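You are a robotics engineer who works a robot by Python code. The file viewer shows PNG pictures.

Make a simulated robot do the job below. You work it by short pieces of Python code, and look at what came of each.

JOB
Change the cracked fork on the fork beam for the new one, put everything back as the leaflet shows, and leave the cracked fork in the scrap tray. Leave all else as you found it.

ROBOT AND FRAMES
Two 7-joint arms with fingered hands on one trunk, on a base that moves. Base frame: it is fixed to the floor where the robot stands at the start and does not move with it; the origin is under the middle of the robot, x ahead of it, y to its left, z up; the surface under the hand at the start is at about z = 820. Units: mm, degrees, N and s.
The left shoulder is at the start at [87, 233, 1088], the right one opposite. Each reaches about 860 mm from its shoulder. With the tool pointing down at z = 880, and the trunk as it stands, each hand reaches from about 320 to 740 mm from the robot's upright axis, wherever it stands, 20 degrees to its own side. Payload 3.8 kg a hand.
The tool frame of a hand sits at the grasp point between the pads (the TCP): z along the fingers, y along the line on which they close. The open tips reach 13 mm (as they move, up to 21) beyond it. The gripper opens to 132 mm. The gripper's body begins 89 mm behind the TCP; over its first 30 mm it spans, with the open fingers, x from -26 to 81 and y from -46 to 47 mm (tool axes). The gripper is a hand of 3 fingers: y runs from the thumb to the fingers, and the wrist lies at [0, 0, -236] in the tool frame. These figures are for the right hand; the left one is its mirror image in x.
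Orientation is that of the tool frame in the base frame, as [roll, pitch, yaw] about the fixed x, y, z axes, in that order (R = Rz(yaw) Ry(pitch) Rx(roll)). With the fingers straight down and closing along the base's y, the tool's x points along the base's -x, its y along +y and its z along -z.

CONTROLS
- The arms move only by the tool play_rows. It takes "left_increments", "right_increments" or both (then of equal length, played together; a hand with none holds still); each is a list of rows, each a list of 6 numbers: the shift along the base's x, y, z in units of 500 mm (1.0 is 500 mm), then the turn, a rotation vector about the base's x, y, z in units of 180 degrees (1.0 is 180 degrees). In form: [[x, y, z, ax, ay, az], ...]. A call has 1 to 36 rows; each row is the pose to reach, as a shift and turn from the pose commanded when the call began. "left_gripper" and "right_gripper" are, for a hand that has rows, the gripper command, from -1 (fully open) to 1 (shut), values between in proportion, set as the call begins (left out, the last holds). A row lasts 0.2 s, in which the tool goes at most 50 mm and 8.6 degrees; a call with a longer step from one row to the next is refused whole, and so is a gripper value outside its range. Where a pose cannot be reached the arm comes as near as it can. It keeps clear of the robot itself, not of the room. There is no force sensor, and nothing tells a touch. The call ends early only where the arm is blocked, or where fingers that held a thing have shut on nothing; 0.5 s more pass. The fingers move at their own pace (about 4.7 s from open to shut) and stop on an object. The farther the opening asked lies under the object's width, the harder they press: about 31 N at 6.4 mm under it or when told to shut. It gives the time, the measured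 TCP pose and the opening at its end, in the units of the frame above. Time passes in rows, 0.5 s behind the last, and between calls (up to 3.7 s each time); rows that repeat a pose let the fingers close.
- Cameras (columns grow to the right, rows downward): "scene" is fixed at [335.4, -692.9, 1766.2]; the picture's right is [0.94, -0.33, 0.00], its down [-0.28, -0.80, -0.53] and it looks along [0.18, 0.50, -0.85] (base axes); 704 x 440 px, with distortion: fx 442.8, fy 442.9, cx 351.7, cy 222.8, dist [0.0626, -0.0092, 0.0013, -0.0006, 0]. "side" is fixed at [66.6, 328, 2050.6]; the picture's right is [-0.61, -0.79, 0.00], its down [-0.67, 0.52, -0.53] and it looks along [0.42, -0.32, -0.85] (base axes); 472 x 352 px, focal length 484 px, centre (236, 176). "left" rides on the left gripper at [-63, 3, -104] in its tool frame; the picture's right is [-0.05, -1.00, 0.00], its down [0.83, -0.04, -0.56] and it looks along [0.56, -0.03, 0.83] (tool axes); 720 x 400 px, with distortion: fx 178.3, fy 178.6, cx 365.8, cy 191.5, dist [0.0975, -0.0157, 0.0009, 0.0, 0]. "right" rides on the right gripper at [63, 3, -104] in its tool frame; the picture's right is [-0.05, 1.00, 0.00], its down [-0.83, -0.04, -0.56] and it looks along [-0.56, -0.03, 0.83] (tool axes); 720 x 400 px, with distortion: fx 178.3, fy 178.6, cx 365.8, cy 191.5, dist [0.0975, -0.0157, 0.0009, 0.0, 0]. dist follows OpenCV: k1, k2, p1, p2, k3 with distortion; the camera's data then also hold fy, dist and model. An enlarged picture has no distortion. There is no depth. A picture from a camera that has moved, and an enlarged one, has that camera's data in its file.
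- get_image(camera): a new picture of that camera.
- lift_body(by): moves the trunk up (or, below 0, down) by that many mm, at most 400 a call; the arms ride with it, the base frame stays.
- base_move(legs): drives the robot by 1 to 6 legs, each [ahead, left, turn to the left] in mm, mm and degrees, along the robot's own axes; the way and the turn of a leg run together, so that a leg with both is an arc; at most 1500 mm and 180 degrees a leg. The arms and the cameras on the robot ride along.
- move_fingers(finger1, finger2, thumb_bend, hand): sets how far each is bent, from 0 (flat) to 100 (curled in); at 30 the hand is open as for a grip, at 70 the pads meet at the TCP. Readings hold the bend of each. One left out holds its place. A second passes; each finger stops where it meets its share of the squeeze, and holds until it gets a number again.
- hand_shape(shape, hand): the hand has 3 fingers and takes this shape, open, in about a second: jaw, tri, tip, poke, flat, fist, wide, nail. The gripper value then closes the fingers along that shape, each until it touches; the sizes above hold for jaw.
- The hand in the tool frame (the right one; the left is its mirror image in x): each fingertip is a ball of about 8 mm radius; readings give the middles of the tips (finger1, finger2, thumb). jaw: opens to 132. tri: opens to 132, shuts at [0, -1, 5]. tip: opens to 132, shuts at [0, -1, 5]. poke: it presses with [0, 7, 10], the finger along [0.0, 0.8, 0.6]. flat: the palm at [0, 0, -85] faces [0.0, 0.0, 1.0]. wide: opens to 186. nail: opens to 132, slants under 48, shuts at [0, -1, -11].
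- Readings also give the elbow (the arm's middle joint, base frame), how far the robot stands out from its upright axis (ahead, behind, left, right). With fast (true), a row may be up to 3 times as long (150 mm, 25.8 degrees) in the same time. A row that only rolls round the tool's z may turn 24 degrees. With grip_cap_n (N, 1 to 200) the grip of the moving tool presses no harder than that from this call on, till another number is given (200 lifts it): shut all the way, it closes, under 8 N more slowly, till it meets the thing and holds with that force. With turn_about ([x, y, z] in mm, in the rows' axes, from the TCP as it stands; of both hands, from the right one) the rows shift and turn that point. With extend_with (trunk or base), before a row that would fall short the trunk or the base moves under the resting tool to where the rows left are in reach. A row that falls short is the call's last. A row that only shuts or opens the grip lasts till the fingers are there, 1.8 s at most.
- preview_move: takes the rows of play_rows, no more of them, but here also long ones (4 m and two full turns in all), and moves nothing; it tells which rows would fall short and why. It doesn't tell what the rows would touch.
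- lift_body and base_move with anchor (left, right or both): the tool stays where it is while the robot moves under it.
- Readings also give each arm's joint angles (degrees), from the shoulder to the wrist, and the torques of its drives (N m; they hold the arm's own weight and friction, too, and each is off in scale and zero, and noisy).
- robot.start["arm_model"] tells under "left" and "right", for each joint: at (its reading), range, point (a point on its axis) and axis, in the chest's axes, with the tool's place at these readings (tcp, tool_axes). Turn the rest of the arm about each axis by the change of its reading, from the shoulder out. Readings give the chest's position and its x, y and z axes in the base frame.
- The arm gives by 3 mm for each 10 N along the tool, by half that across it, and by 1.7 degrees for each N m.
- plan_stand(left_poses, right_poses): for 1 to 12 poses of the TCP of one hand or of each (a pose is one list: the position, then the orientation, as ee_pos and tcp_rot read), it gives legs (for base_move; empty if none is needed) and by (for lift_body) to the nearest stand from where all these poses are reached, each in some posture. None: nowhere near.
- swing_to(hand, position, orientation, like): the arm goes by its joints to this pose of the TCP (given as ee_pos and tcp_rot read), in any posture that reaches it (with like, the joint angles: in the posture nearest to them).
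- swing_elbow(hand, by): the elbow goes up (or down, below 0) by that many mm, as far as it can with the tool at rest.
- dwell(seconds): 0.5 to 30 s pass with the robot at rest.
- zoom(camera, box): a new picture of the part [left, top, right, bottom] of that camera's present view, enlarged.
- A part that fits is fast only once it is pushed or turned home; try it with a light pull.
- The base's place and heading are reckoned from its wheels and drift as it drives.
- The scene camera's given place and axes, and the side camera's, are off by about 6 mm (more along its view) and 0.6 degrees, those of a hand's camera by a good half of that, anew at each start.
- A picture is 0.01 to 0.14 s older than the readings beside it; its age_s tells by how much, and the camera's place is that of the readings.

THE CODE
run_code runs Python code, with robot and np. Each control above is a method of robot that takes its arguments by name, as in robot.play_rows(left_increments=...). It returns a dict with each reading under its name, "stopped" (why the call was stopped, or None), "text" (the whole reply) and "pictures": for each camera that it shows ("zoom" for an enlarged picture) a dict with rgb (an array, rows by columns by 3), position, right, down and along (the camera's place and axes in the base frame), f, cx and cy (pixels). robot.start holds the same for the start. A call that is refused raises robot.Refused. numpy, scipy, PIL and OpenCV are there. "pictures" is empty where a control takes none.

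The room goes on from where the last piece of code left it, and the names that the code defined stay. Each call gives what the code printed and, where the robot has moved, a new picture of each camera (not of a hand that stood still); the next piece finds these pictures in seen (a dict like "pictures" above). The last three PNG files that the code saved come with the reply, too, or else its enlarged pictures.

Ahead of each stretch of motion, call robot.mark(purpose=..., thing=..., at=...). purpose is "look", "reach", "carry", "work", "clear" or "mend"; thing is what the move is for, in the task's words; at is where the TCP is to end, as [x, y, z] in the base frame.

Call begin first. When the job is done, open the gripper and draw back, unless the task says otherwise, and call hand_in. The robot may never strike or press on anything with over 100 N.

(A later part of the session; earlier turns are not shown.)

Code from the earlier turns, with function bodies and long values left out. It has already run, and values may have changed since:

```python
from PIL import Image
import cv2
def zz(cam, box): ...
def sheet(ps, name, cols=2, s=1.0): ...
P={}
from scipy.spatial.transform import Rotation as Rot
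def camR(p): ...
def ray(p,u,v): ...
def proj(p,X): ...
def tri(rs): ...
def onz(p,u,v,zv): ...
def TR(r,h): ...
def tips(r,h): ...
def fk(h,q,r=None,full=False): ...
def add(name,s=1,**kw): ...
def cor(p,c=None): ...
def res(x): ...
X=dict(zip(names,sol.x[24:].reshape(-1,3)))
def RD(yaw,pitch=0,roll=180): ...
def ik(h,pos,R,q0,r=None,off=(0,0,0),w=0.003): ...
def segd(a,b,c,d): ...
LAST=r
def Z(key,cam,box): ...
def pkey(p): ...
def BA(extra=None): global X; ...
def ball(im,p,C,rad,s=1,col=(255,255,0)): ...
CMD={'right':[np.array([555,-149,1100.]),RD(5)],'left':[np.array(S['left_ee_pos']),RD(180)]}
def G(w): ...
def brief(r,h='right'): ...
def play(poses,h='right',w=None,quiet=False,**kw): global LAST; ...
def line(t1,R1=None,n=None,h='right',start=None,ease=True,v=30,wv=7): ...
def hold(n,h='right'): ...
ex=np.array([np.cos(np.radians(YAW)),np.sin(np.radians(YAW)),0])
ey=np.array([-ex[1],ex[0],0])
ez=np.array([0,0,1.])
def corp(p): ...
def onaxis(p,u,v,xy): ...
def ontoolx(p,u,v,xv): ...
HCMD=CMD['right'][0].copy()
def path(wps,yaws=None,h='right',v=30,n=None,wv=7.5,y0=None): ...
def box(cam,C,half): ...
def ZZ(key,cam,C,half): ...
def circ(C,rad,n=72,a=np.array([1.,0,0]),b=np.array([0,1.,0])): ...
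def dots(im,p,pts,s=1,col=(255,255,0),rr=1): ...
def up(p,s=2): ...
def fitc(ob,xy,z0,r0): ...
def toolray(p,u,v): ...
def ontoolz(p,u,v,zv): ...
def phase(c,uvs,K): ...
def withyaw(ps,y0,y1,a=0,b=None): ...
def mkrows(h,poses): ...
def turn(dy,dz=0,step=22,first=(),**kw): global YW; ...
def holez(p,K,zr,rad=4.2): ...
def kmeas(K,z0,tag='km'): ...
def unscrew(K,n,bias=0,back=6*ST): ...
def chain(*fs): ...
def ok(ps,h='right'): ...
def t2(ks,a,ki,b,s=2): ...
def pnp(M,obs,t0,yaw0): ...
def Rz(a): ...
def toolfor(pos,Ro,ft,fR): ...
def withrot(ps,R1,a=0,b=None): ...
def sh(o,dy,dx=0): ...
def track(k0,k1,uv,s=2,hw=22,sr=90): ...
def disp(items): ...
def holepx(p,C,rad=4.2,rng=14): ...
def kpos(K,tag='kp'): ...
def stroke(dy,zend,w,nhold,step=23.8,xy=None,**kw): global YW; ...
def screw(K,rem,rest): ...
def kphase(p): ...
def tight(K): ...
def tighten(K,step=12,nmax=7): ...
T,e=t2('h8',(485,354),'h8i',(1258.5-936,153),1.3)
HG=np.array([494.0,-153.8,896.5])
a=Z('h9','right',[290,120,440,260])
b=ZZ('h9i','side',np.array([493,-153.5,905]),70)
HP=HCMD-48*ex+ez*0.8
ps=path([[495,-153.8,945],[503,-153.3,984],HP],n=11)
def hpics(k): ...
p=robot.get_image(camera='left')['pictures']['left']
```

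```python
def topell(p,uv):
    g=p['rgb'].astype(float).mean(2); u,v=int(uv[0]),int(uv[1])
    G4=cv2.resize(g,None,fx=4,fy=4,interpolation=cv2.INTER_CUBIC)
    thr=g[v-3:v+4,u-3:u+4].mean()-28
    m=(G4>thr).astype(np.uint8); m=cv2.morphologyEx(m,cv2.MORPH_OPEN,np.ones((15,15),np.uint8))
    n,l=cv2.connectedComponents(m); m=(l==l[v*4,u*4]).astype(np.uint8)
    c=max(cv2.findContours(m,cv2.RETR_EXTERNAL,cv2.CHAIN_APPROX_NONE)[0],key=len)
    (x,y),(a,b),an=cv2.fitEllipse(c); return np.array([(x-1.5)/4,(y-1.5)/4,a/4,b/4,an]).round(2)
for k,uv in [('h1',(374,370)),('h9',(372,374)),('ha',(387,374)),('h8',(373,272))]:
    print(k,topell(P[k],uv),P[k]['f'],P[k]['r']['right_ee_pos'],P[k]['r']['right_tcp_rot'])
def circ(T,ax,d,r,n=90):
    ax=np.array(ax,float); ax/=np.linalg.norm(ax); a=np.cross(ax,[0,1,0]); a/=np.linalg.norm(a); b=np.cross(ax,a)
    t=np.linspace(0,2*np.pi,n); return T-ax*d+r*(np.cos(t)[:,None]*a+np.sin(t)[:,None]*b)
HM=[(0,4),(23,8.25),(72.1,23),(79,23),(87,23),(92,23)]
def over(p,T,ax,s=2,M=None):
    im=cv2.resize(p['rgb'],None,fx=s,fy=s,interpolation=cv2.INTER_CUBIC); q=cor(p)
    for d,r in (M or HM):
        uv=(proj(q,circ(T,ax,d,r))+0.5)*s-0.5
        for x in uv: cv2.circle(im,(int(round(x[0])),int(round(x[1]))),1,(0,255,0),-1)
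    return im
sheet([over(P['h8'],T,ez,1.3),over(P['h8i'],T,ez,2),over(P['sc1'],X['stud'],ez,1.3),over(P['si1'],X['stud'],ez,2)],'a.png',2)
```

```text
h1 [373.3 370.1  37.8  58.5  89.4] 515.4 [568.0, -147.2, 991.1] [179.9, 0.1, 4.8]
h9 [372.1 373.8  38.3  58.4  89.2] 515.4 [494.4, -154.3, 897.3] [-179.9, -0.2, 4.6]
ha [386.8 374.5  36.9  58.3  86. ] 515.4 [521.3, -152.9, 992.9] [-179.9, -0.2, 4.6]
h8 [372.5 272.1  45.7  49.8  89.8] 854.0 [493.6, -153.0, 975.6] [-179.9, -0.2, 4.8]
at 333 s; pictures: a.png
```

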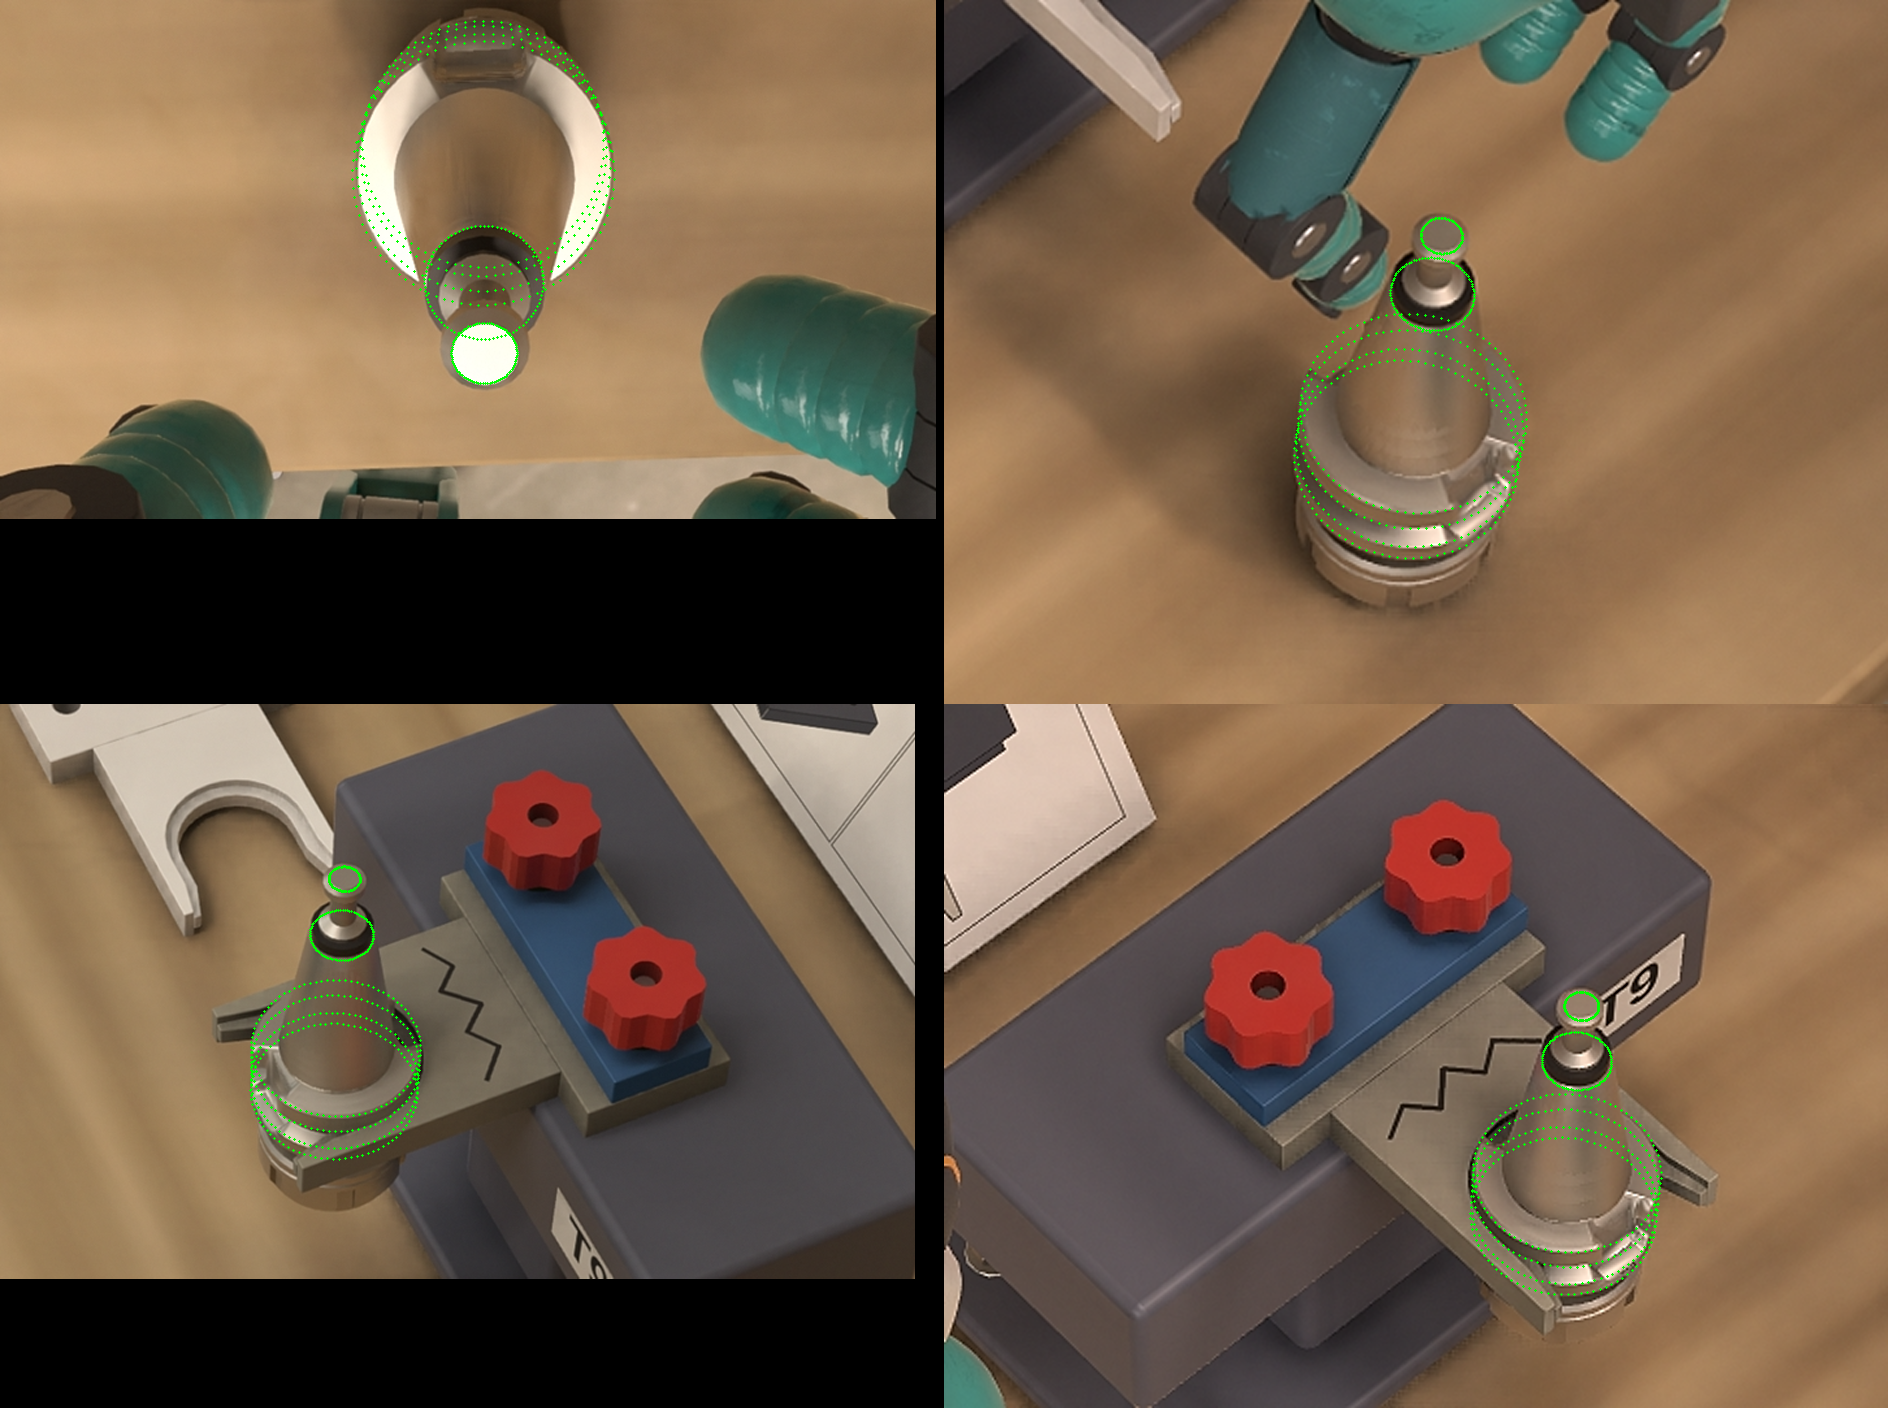

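```python
def htop(k,uv):
    e=topell(P[k],uv); q=cor(P[k]); o,d=ray(q,e[0],e[1]); dep=q['f']*DTOP/e[3]
    return o+d*dep/(d@q['along'])
q=cor(P['h1']); DTOP=58.5*((X['stud']-q['position'])@q['along'])/q['f']; print(DTOP)
for k,uv in [('h1',(374,370)),('h9',(372,374)),('ha',(387,374)),('h8',(373,272))]: print(k,htop(k,uv))
Ta=htop('ha',(387,374))
ax=ez-ey*np.tan(np.radians(1.9))
HM=[(0,4),(23,8.25),(72.1,22.7),(79,22.7),(87,22.7),(92,22.7)]
C=Ta-ax*83; C0=X['stud']-ez*83; print('groove off (ex,ey,ez)',[round(float((C-C0)@e_),2) for e_ in (ex,ey,ez)])
b=ZZ('hai2','side',C+ez*15,45)
sheet([over(P['ha'],Ta,ax,1.3),over(b,Ta,ax,2),over(P['h1'],htop('h1',(374,370)),ez,1.3),over(P['has'],Ta,ax,1.3)],'a.png',2)
```

```text
7.998272375478423
h1 [ 568.1 -148.8 1044.9]
h9 [ 493.5 -154.6  948.9]
ha [ 519.4 -154.8 1044.9]
h8 [ 494.1 -154.3  948.9]
groove off (ex,ey,ez) [-49.66, 0.63, 0.45]
at 333 s; pictures: a.png
```

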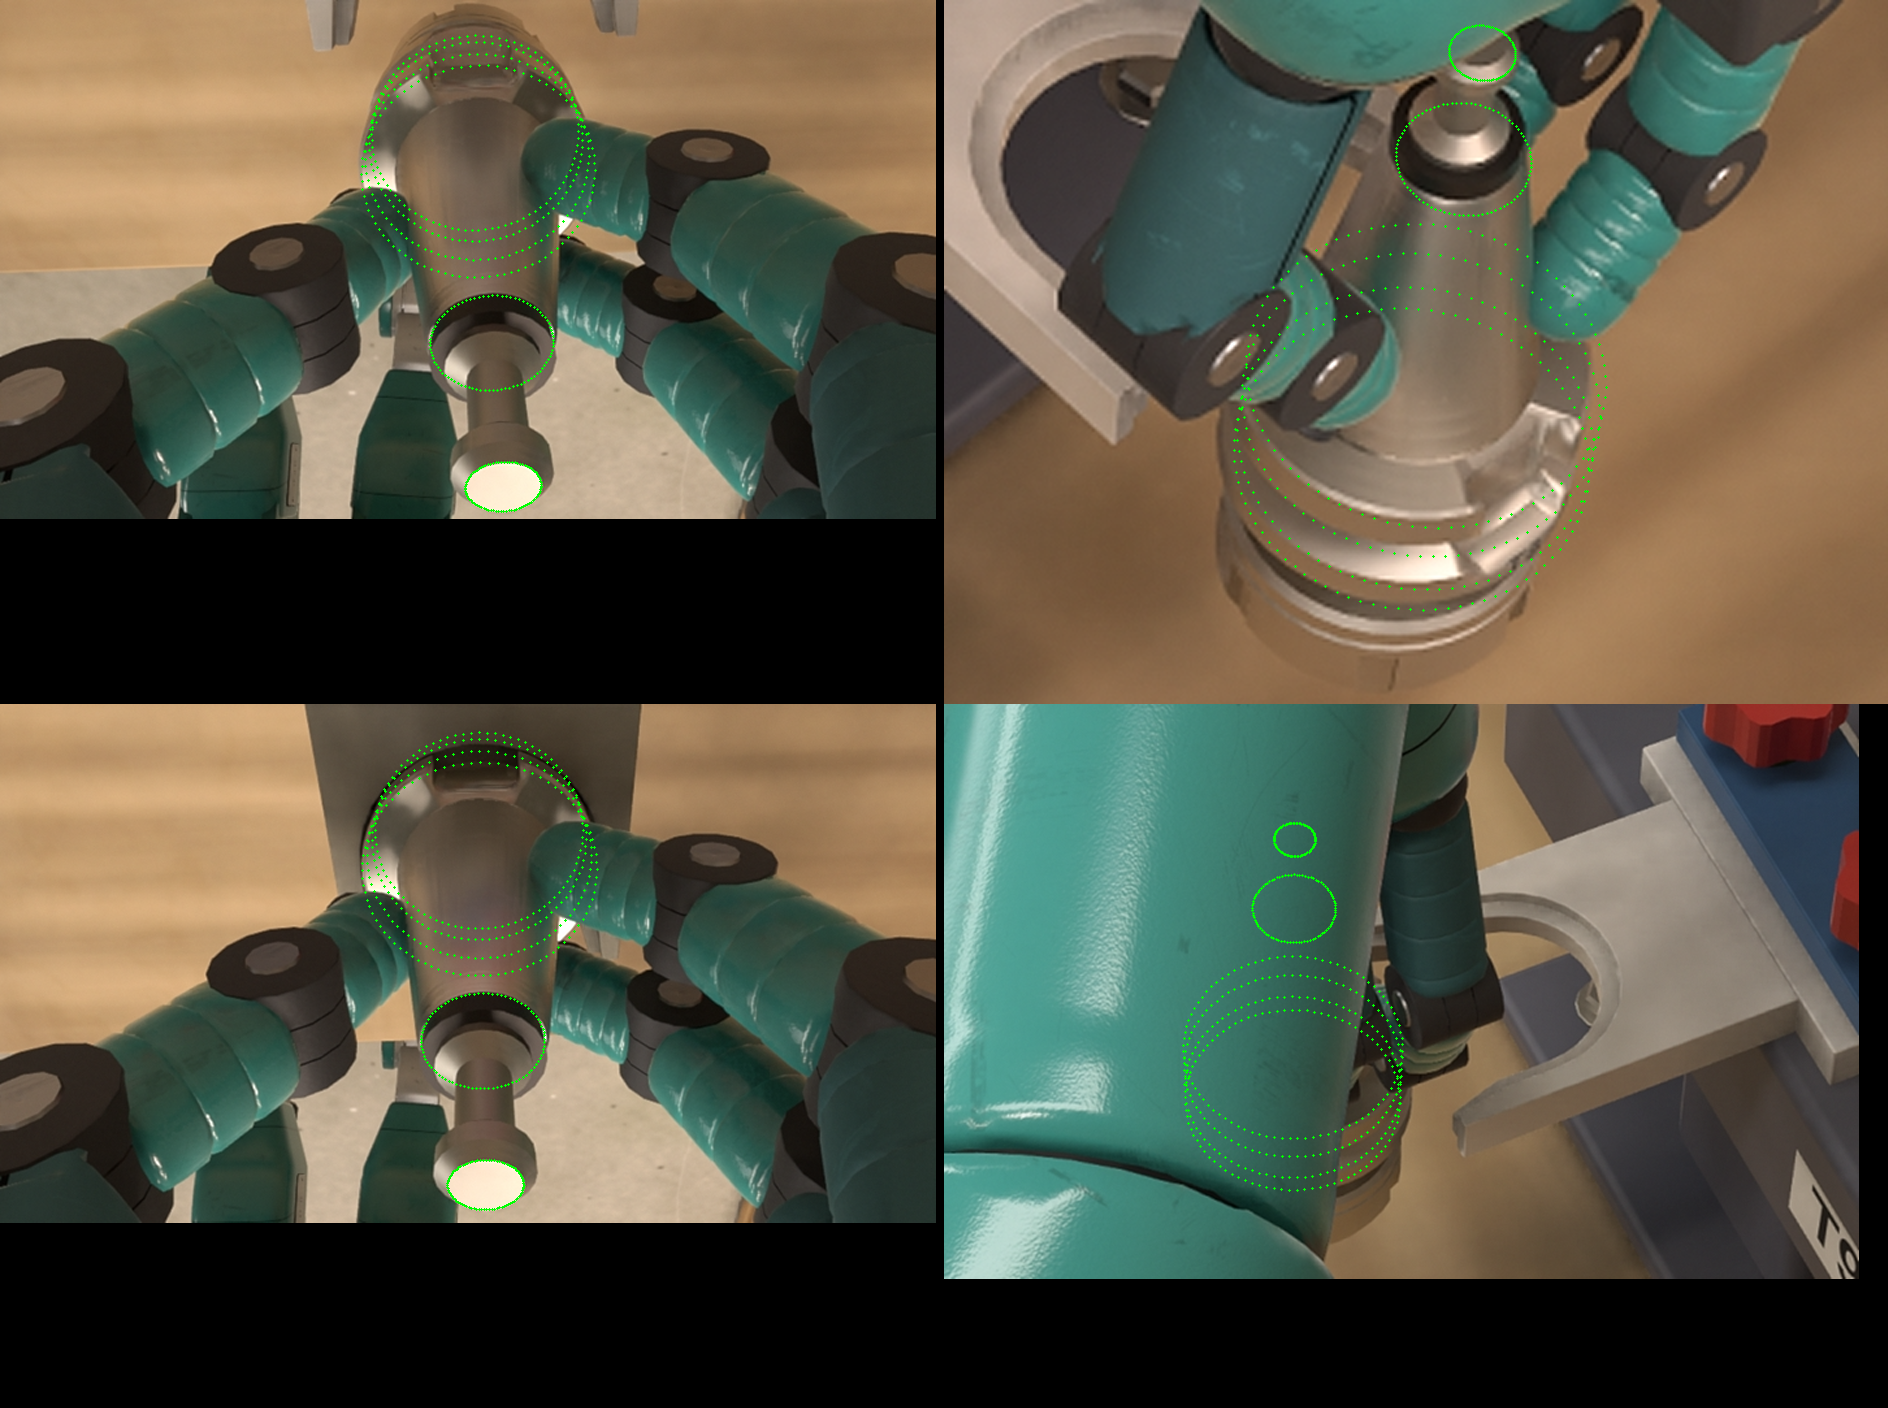

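```python
from scipy.ndimage import gaussian_filter, map_coordinates
def edgepts(p,u0,v0,u1,v1,w=7):
    g=gaussian_filter(p['rgb'].astype(float),(1.0,0.7,0)); out=[]
    for v in range(int(v0),int(v1),2):
        u=u0+(u1-u0)*(v-v0)/(v1-v0); us=np.arange(int(u)-w,int(u)+w+1)
        d=np.linalg.norm(g[v,us+1]-g[v,us-1],axis=1); i=d.argmax()
        if 0<i<len(d)-1: out.append((us[i]+0.5*(d[i-1]-d[i+1])/(d[i-1]-2*d[i]+d[i+1]),v))
    return np.array(out)
def edges(k,L,Rr,zt):
    res=[]
    for e in (L,Rr):
        pts=edgepts(P[k],*[x/1.3 for x in e]); W=np.array([ontoolz(P[k],u,v,zt) for u,v in pts])
        co=np.polyfit(W[:,0],W[:,1],1); res.append((W[:,0].mean().round(1),W[:,1].mean().round(2),np.degrees(co[0]).round(2),np.std(W[:,1]-np.polyval(co,W[:,0])).round(2)))
    print(k,res,'width',round(res[1][1]-res[0][1],2),'mid',round((res[1][1]+res[0][1])/2,2))
edges('h1',(306,4,331,170),(640,4,632,120),24.3)
Z('haf','right',[280,20,450,140])
edges('haw',(1166-936,4,1200-936,215),(1631-936,4,1616-936,210),24.3)
for k,uv in [('h1',(374,370)),('h9',(372,374)),('ha',(387,374))]:
    e=topell(P[k],uv); print(k,ontoolz(P[k],e[0],e[1],-53.3))
sheet([P['h1']['rgb'][0:200,230:500],P['ha']['rgb'][0:200,230:500],P['h9']['rgb'][0:200,230:500]],'a.png',2,3.4)
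```

```text
h1 [(np.float64(16.8), np.float64(-27.89), np.float64(0.36), np.float64(0.02)), (np.float64(18.6), np.float64(31.39), np.float64(0.5), np.float64(0.02))] width 59.28 mid 1.75
haw [(np.float64(49.8), np.float64(-29.29), np.float64(0.08), np.float64(0.02)), (np.float64(47.4), np.float64(28.37), np.float64(-0.09), np.float64(0.1))] width 57.66 mid -0.46
h1 [ -0.8   1.7 -53.3]
h9 [  1.5   0.2 -53.3]
ha [ -0.1   1.7 -53.3]
at 333 s; pictures: a.png
```

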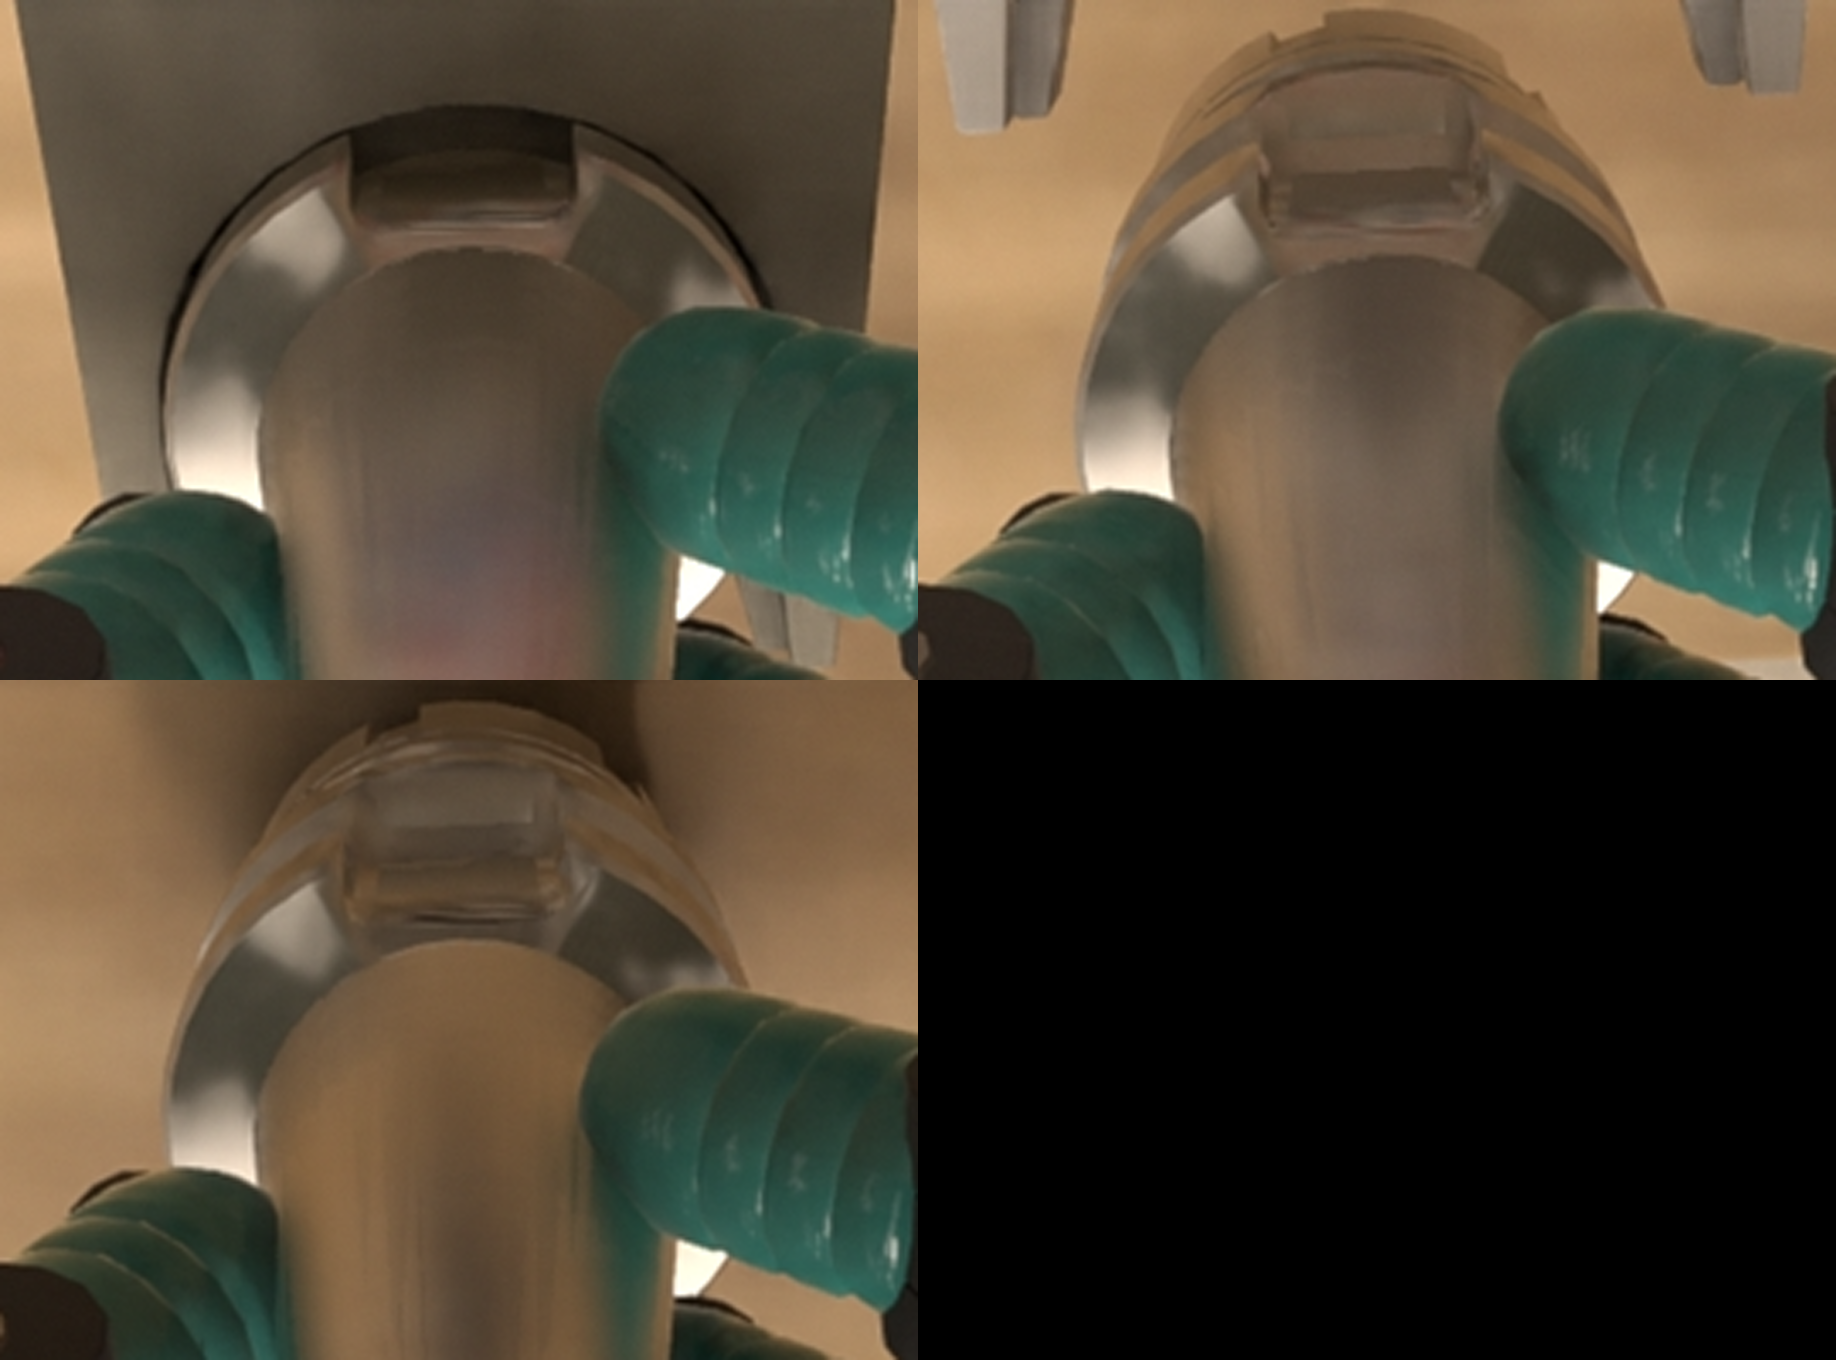

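```python
def orth(R):
    u,s,vt=np.linalg.svd(R); return u@vt
q1=cor(P['h1']); R1=orth(camR(q1)); S=np.array([ex,ey,ez])
def sray(k,ref,u,v,own=False):
    p=P[k]; d=ray(p,u,v)[1]; dc=orth(camR(P[ref]))@d
    return S@((orth(camR(cor(P[ref]))) if own else R1).T@dc)
def onh(k,ref,u,v,h,own=False):
    d=sray(k,ref,u,v,own); return d*(-h/d[2])
H=q1['position'][2]-967; print('H',H)
for own in (False,True):
  for k,ref,L,Rr in [('h1','h1',(306,4,331,170),(640,4,632,120)),('haw','ha',(1166-936,4,1200-936,215),(1631-936,4,1616-936,170))]:
    res=[]
    for e in (L,Rr):
        pts=edgepts(P[k],*[x/1.3 for x in e]); W=np.array([onh(k,ref,u,v,H,own) for u,v in pts]); co=np.polyfit(W[:,0],W[:,1],1)
        res.append([float(x) for x in (W[:,0].mean().round(1),W[:,1].mean().round(2),np.degrees(co[0]).round(2),np.std(W[:,1]-np.polyval(co,W[:,0])).round(2))])
    print(own,k,res,'width',round(res[0][1]-res[1][1],2),'mid',round((res[1][1]+res[0][1])/2,2))
  for k,uv in [('h1',(374,370)),('h9',(372,374)),('ha',(387,374))]:
    e=topell(P[k],uv); print(k,onh(k,k,e[0],e[1],H-77.4,own))
  for k,a_,b_ in [('h1',(345,155),(585,150)),('h9',(330,880-680),(597,868-680)),('ha',(1240-918,188),(1505-918,177))]:
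    print(k,'taper base',onh(k,k,230+{'h1':465,'h9':466,'ha':1378-918}[k]/3.4,{'h1':247,'h9':940-680,'ha':255}[k]/3.4,H-5.3,own))
```

```text
H 123.75368114613616
False h1 [[-41.4, 30.73, -0.04, 0.02], [-39.3, -28.42, -0.13, 0.02]] width 59.15 mid 1.15
False haw [[-7.7, 30.64, -0.03, 0.02], [-7.7, -27.81, -0.42, 0.05]] width 58.45 mid 1.42
h1 [-58.8   1.2 -46.4]
h9 [-59.6   1.4 -46.4]
ha [-59.9  -0.6 -46.4]
h1 taper base [ -42.2    1.  -118.5]
h9 taper base [ -43.1    1.  -118.5]
ha taper base [ -42.7    1.4 -118.5]
True h1 [[-41.4, 30.73, -0.04, 0.02], [-39.3, -28.42, -0.13, 0.02]] width 59.15 mid 1.15
True haw [[-7.0, 31.22, 0.12, 0.02], [-7.0, -27.21, -0.42, 0.05]] width 58.43 mid 2.0
h1 [-58.8   1.2 -46.4]
h9 [-58.9   1.5 -46.4]
ha [-59.2  -0.5 -46.4]
h1 taper base [ -42.2    1.  -118.5]
h9 taper base [ -42.3    1.3 -118.5]
ha taper base [ -42.     1.9 -118.5]
at 333 s; pictures: none, as the robot has not moved
```

```python
Rc=Rot.from_rotvec(-np.radians(1.75)*ex).as_matrix()
c=CMD['right'][0]; Gc=c-ez*29.7
H2=Gc+Rc@(c-Gc)-ez*1.3; R2=Rc@CMD['right'][1]; print(H2-c)
ps=line(H2+ex*10,R2,n=2,ease=False); ps+=[(H2+ex*k,R2) for k in (16,20,22)]
ok(ps); play(ps); hpics('hb')
```

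```text
[-0.1  0.9 -1.3]
t 334.4 stop None pos [541.6, -150.1, 990.2] cmd [ 541.8 -149.4  991. ] rot [178.3, 0.1, 4.7] open 17.4
  tips [[11.7, 15.0, 5.0], [-11.7, 14.0, 4.8], [0.1, -17.3, 2.7]] q [121.8, 59.1, -70.3, 89.0, -77.8, 102.3, -35.8] 
  tq [19.06, 4.41, 7.95, -1.2, -0.11, 0.05, -0.03] chest [41.1, -0.1, 1076.2] base [-4.3, -0.9, -0.1]
   stopped None
   text time: 334.4
left_ee_pos: [450.9, 328.4, 1083.6]
left_tcp_rot: [-179.9, 0.1, 180.0]
left_opening: 132.1
left_shape: jaw
left_bend: [30.0, 30.0, 30.0]
left_fingertips: [[-11.5, 74.0, 5.1], [12.5, 74.8, 4.5], [0.2, -74.8, 4.3]]
left_joint angles: [132.9, 91.9, -74.8, 101.1, -65.3, 110.0, -46.7]
left_joint torques: [6.92, -0.85, 4.53, -2.94, 0.01, 0.06, 0.16]
left_elbow: [229.6, 495.7, 1208.2]
right_ee_pos: [541.6, -150.1, 990.2]
right_tcp_rot: [178.3, 0.1, 4.7]
right_opening: 17.4
right_shape: jaw
right_bend: [66.0, 66.0, 64.0]
right_fingertips: [[11.7, 15.0, 5.0], [-11.7, 14.0, 4.8], [0.1, -17.3, 2.7]]
right_joint angles: [121.8, 59.1, -70.3, 89.0, -77.8, 102.3, -35.8]
right_joint torques: [19.06, 4.41, 7.95, -1.2, -0.11, 0.05, -0.03]
right_elbow: [366.5, -376.1, 1163.5]
right joints allow a turn about the tool's z of: [210.0, -130.0]
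trunk travel left (down, up): [-377.0, 104.0]
robot x, y, heading: [-4.3, -0.9, -0.1]
stands out: [630.0, 280.0, 569.0, 444.0]
chest position: [41.1, -0.1, 1076.2]
chest axes: [[0.894, 0.0, -0.448], [0.0, 1.0, 0.0001], [0.448, -0.0001, 0.894]]
   time 334.4
   left_ee_pos [450.9, 328.4, 1083.6]
   left_tcp_rot [-179.9, 0.1, 180.0]
   left_opening 132.1
   left_shape jaw
   left_bend [30.0, 30.0, 30.0]
   left_fingertips [[-11.5, 74.0, 5.1], [12.5, 74.8, 4.5], [0.2, -74.8, 4.3]]
   left_joint angles [132.9, 91.9, -74.8, 101.1, -65.3, 110.0, -46.7]
   left_joint torques [6.92, -0.85, 4.53, -2.94, 0.01, 0.06, 0.16]
   left_elbow [229.6, 495.7, 1208.2]
   right_ee_pos [541.6, -150.1, 990.2]
   right_tcp_rot [178.3, 0.1, 4.7]
   right_opening 17.4
   right_shape jaw
   right_bend [66.0, 66.0, 64.0]
   right_fingertips [[11.7, 15.0, 5.0], [-11.7, 14.0, 4.8], [0.1, -17.3, 2.7]]
   right_joint angles [121.8, 59.1, -70.3, 89.0, -77.8, 102.3, -35.8]
   right_joint torques [19.06, 4.41, 7.95, -1.2, -0.11, 0.05, -0.03]
   right_elbow [366.5, -376.1, 1163.5]
   right joints allow a turn about the tool's z of [210.0, -130.0]
   trunk travel left (down, up) [-377.0, 104.0]
   robot x, y, heading [-4.3, -0.9, -0.1]
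   stands out [630.0, 280.0, 569.0, 444.0]
   chest position [41.1, -0.1, 1076.2]
   chest axes [[0.894, 0.0, -0.448], [0.0, 1.0, 0.0001], [0.448, -0.0001, 0.894]]
at 334 s; pictures: scene, right, side, a.png
```

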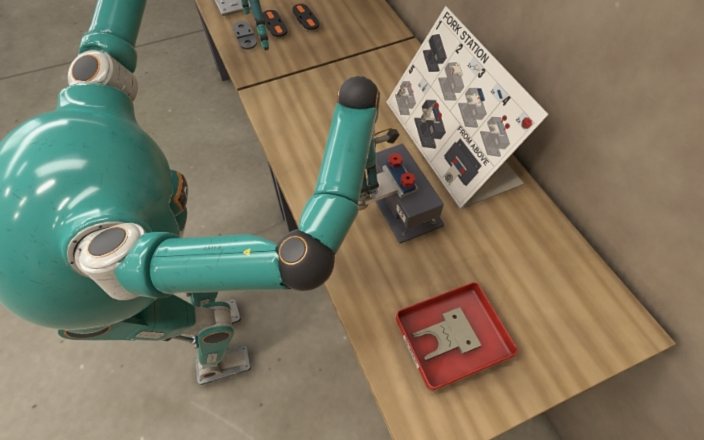

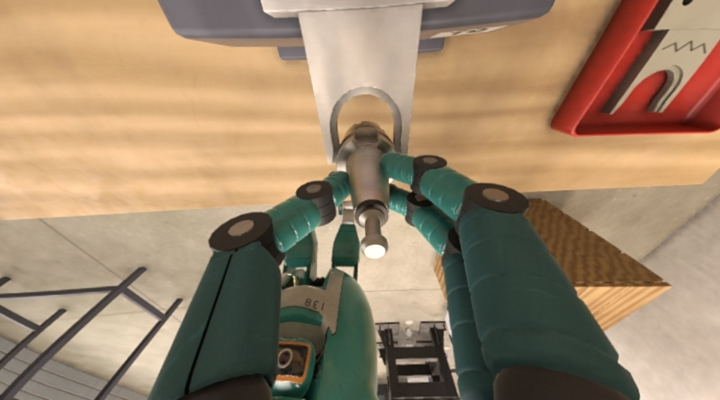

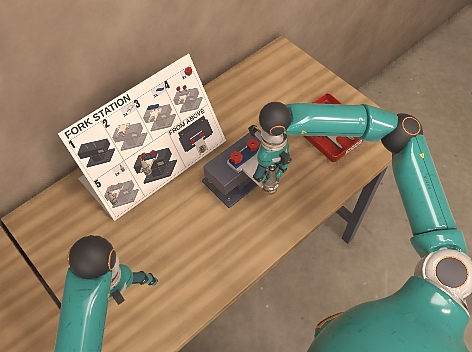

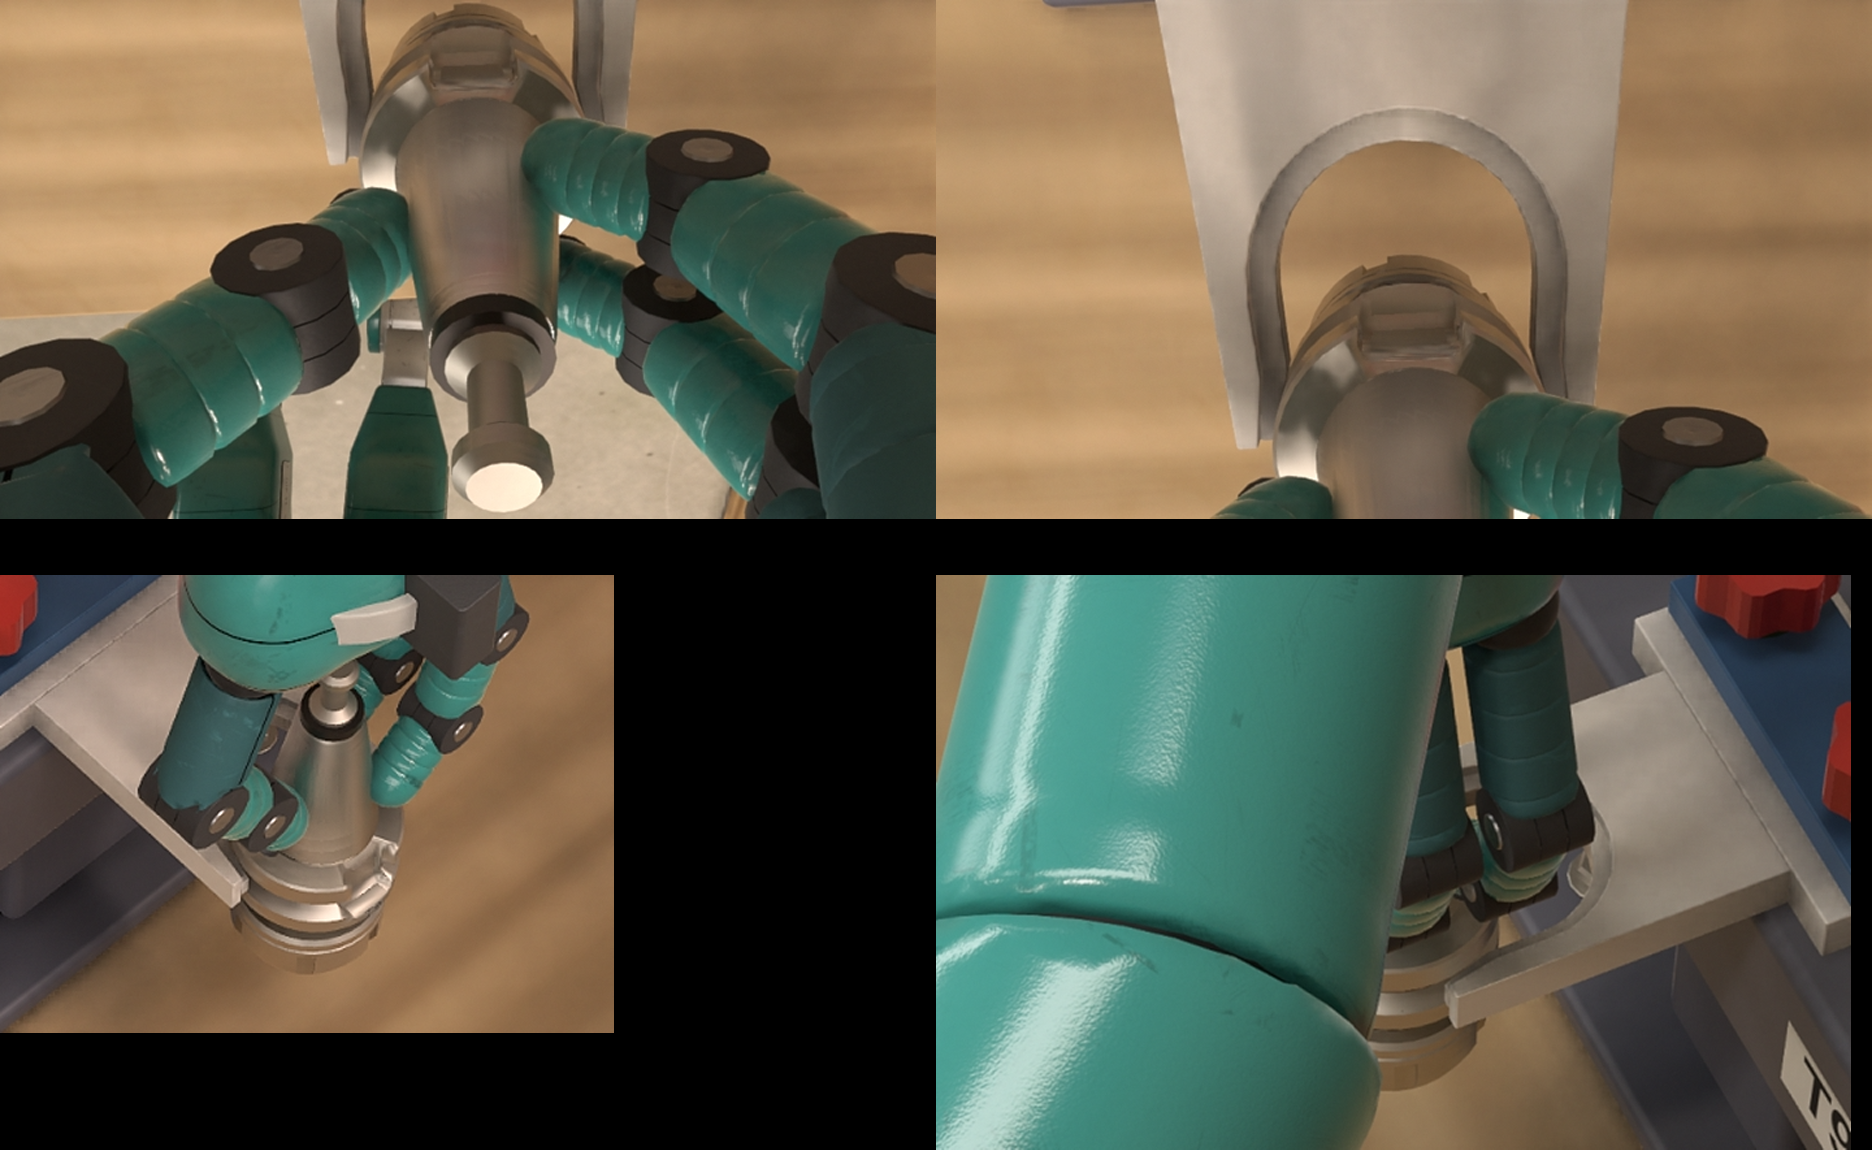

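```python
own=True
for k,ref,L,Rr in [('hbw','hb',(1158-936,4,1222-936,350),(1627-936,4,1603-936,320))]:
    res=[]
    for e in (L,Rr):
        pts=edgepts(P[k],*[x/1.3 for x in e]); W=np.array([onh(k,ref,u,v,H,own) for u,v in pts]); co=np.polyfit(W[:,0],W[:,1],1)
        res.append([float(x) for x in (W[:,0].mean().round(1),W[:,1].mean().round(2),np.degrees(co[0]).round(2),np.std(W[:,1]-np.polyval(co,W[:,0])).round(2))])
    print(own,k,res,'width',round(res[0][1]-res[1][1],2),'mid',round((res[1][1]+res[0][1])/2,2))
e=topell(P['hb'],(387,374)); print(e,onh('hb','hb',e[0],e[1],H-77.4,own), onh('hb','hb',230+460/3.4,255/3.4,H-5.3,own))
a=ZZ('x1','side',np.array([545,-135,962]),28); b=ZZ('x2','scene',np.array([548,-170,962]),28); sheet([a,b],'a.png',2,1.4)
```

```text
True hbw [[-16.2, 28.07, 0.31, 0.05], [-17.1, -31.08, 0.53, 0.08]] width 59.15 mid -1.5
[387.2 374.7  36.9  58.3  86. ] [-59.8  -2.  -46.4] [ -42.6   -1.9 -118.5]
at 334 s; pictures: a.png
```

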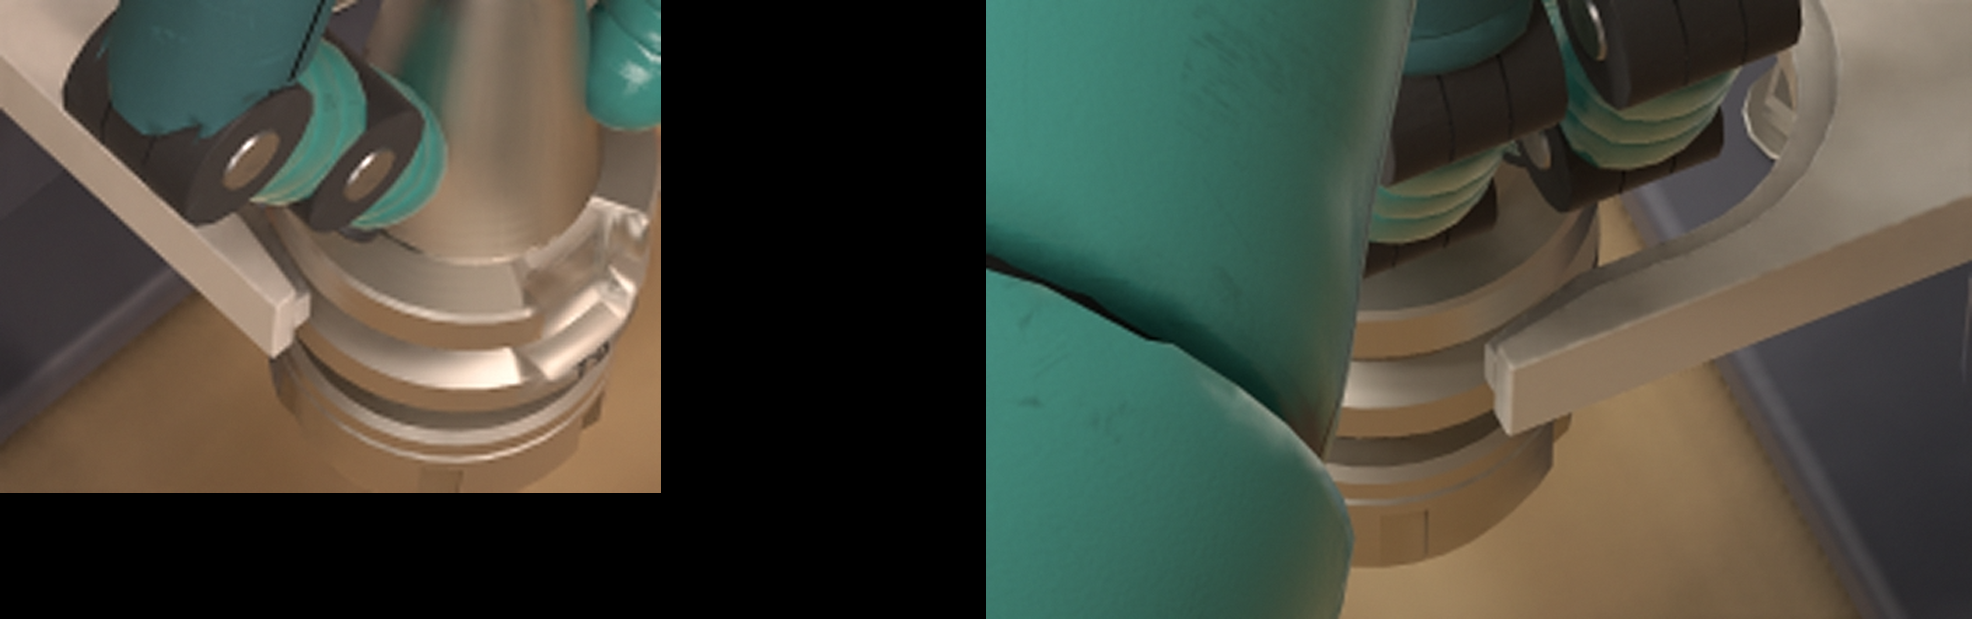

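```python
H3=H2+ey*0.3
robot.mark(purpose='work',thing='tool holder',at=[float(v) for v in H3+ex*50])
ps=[(H3+ex*k,R2) for k in (25,29,33,37,41,45,48,50)]
ok(ps); r=play(ps,quiet=True); print(r['right_ee_pos'],CMD['right'][0],r['right_tcp_rot'],r['right_opening'],r['right_joint torques'])
hpics('hc'); print(topell(P['hc'],(387,368)))
sheet([P['hc'],P['h1'],P['hci'],P['hcs']],'a.png',2,1.3)
```

```text
[568.4, -148.2, 990.4] [ 569.7 -146.9  991. ] [178.2, 0.1, 4.5] 17.5 [18.87, 4.27, 7.77, -1.65, -0.58, -0.52, -0.04]
[384.9 372.4  37.9  58.5  86.5]
at 336 s; pictures: scene, right, side, a.png
```

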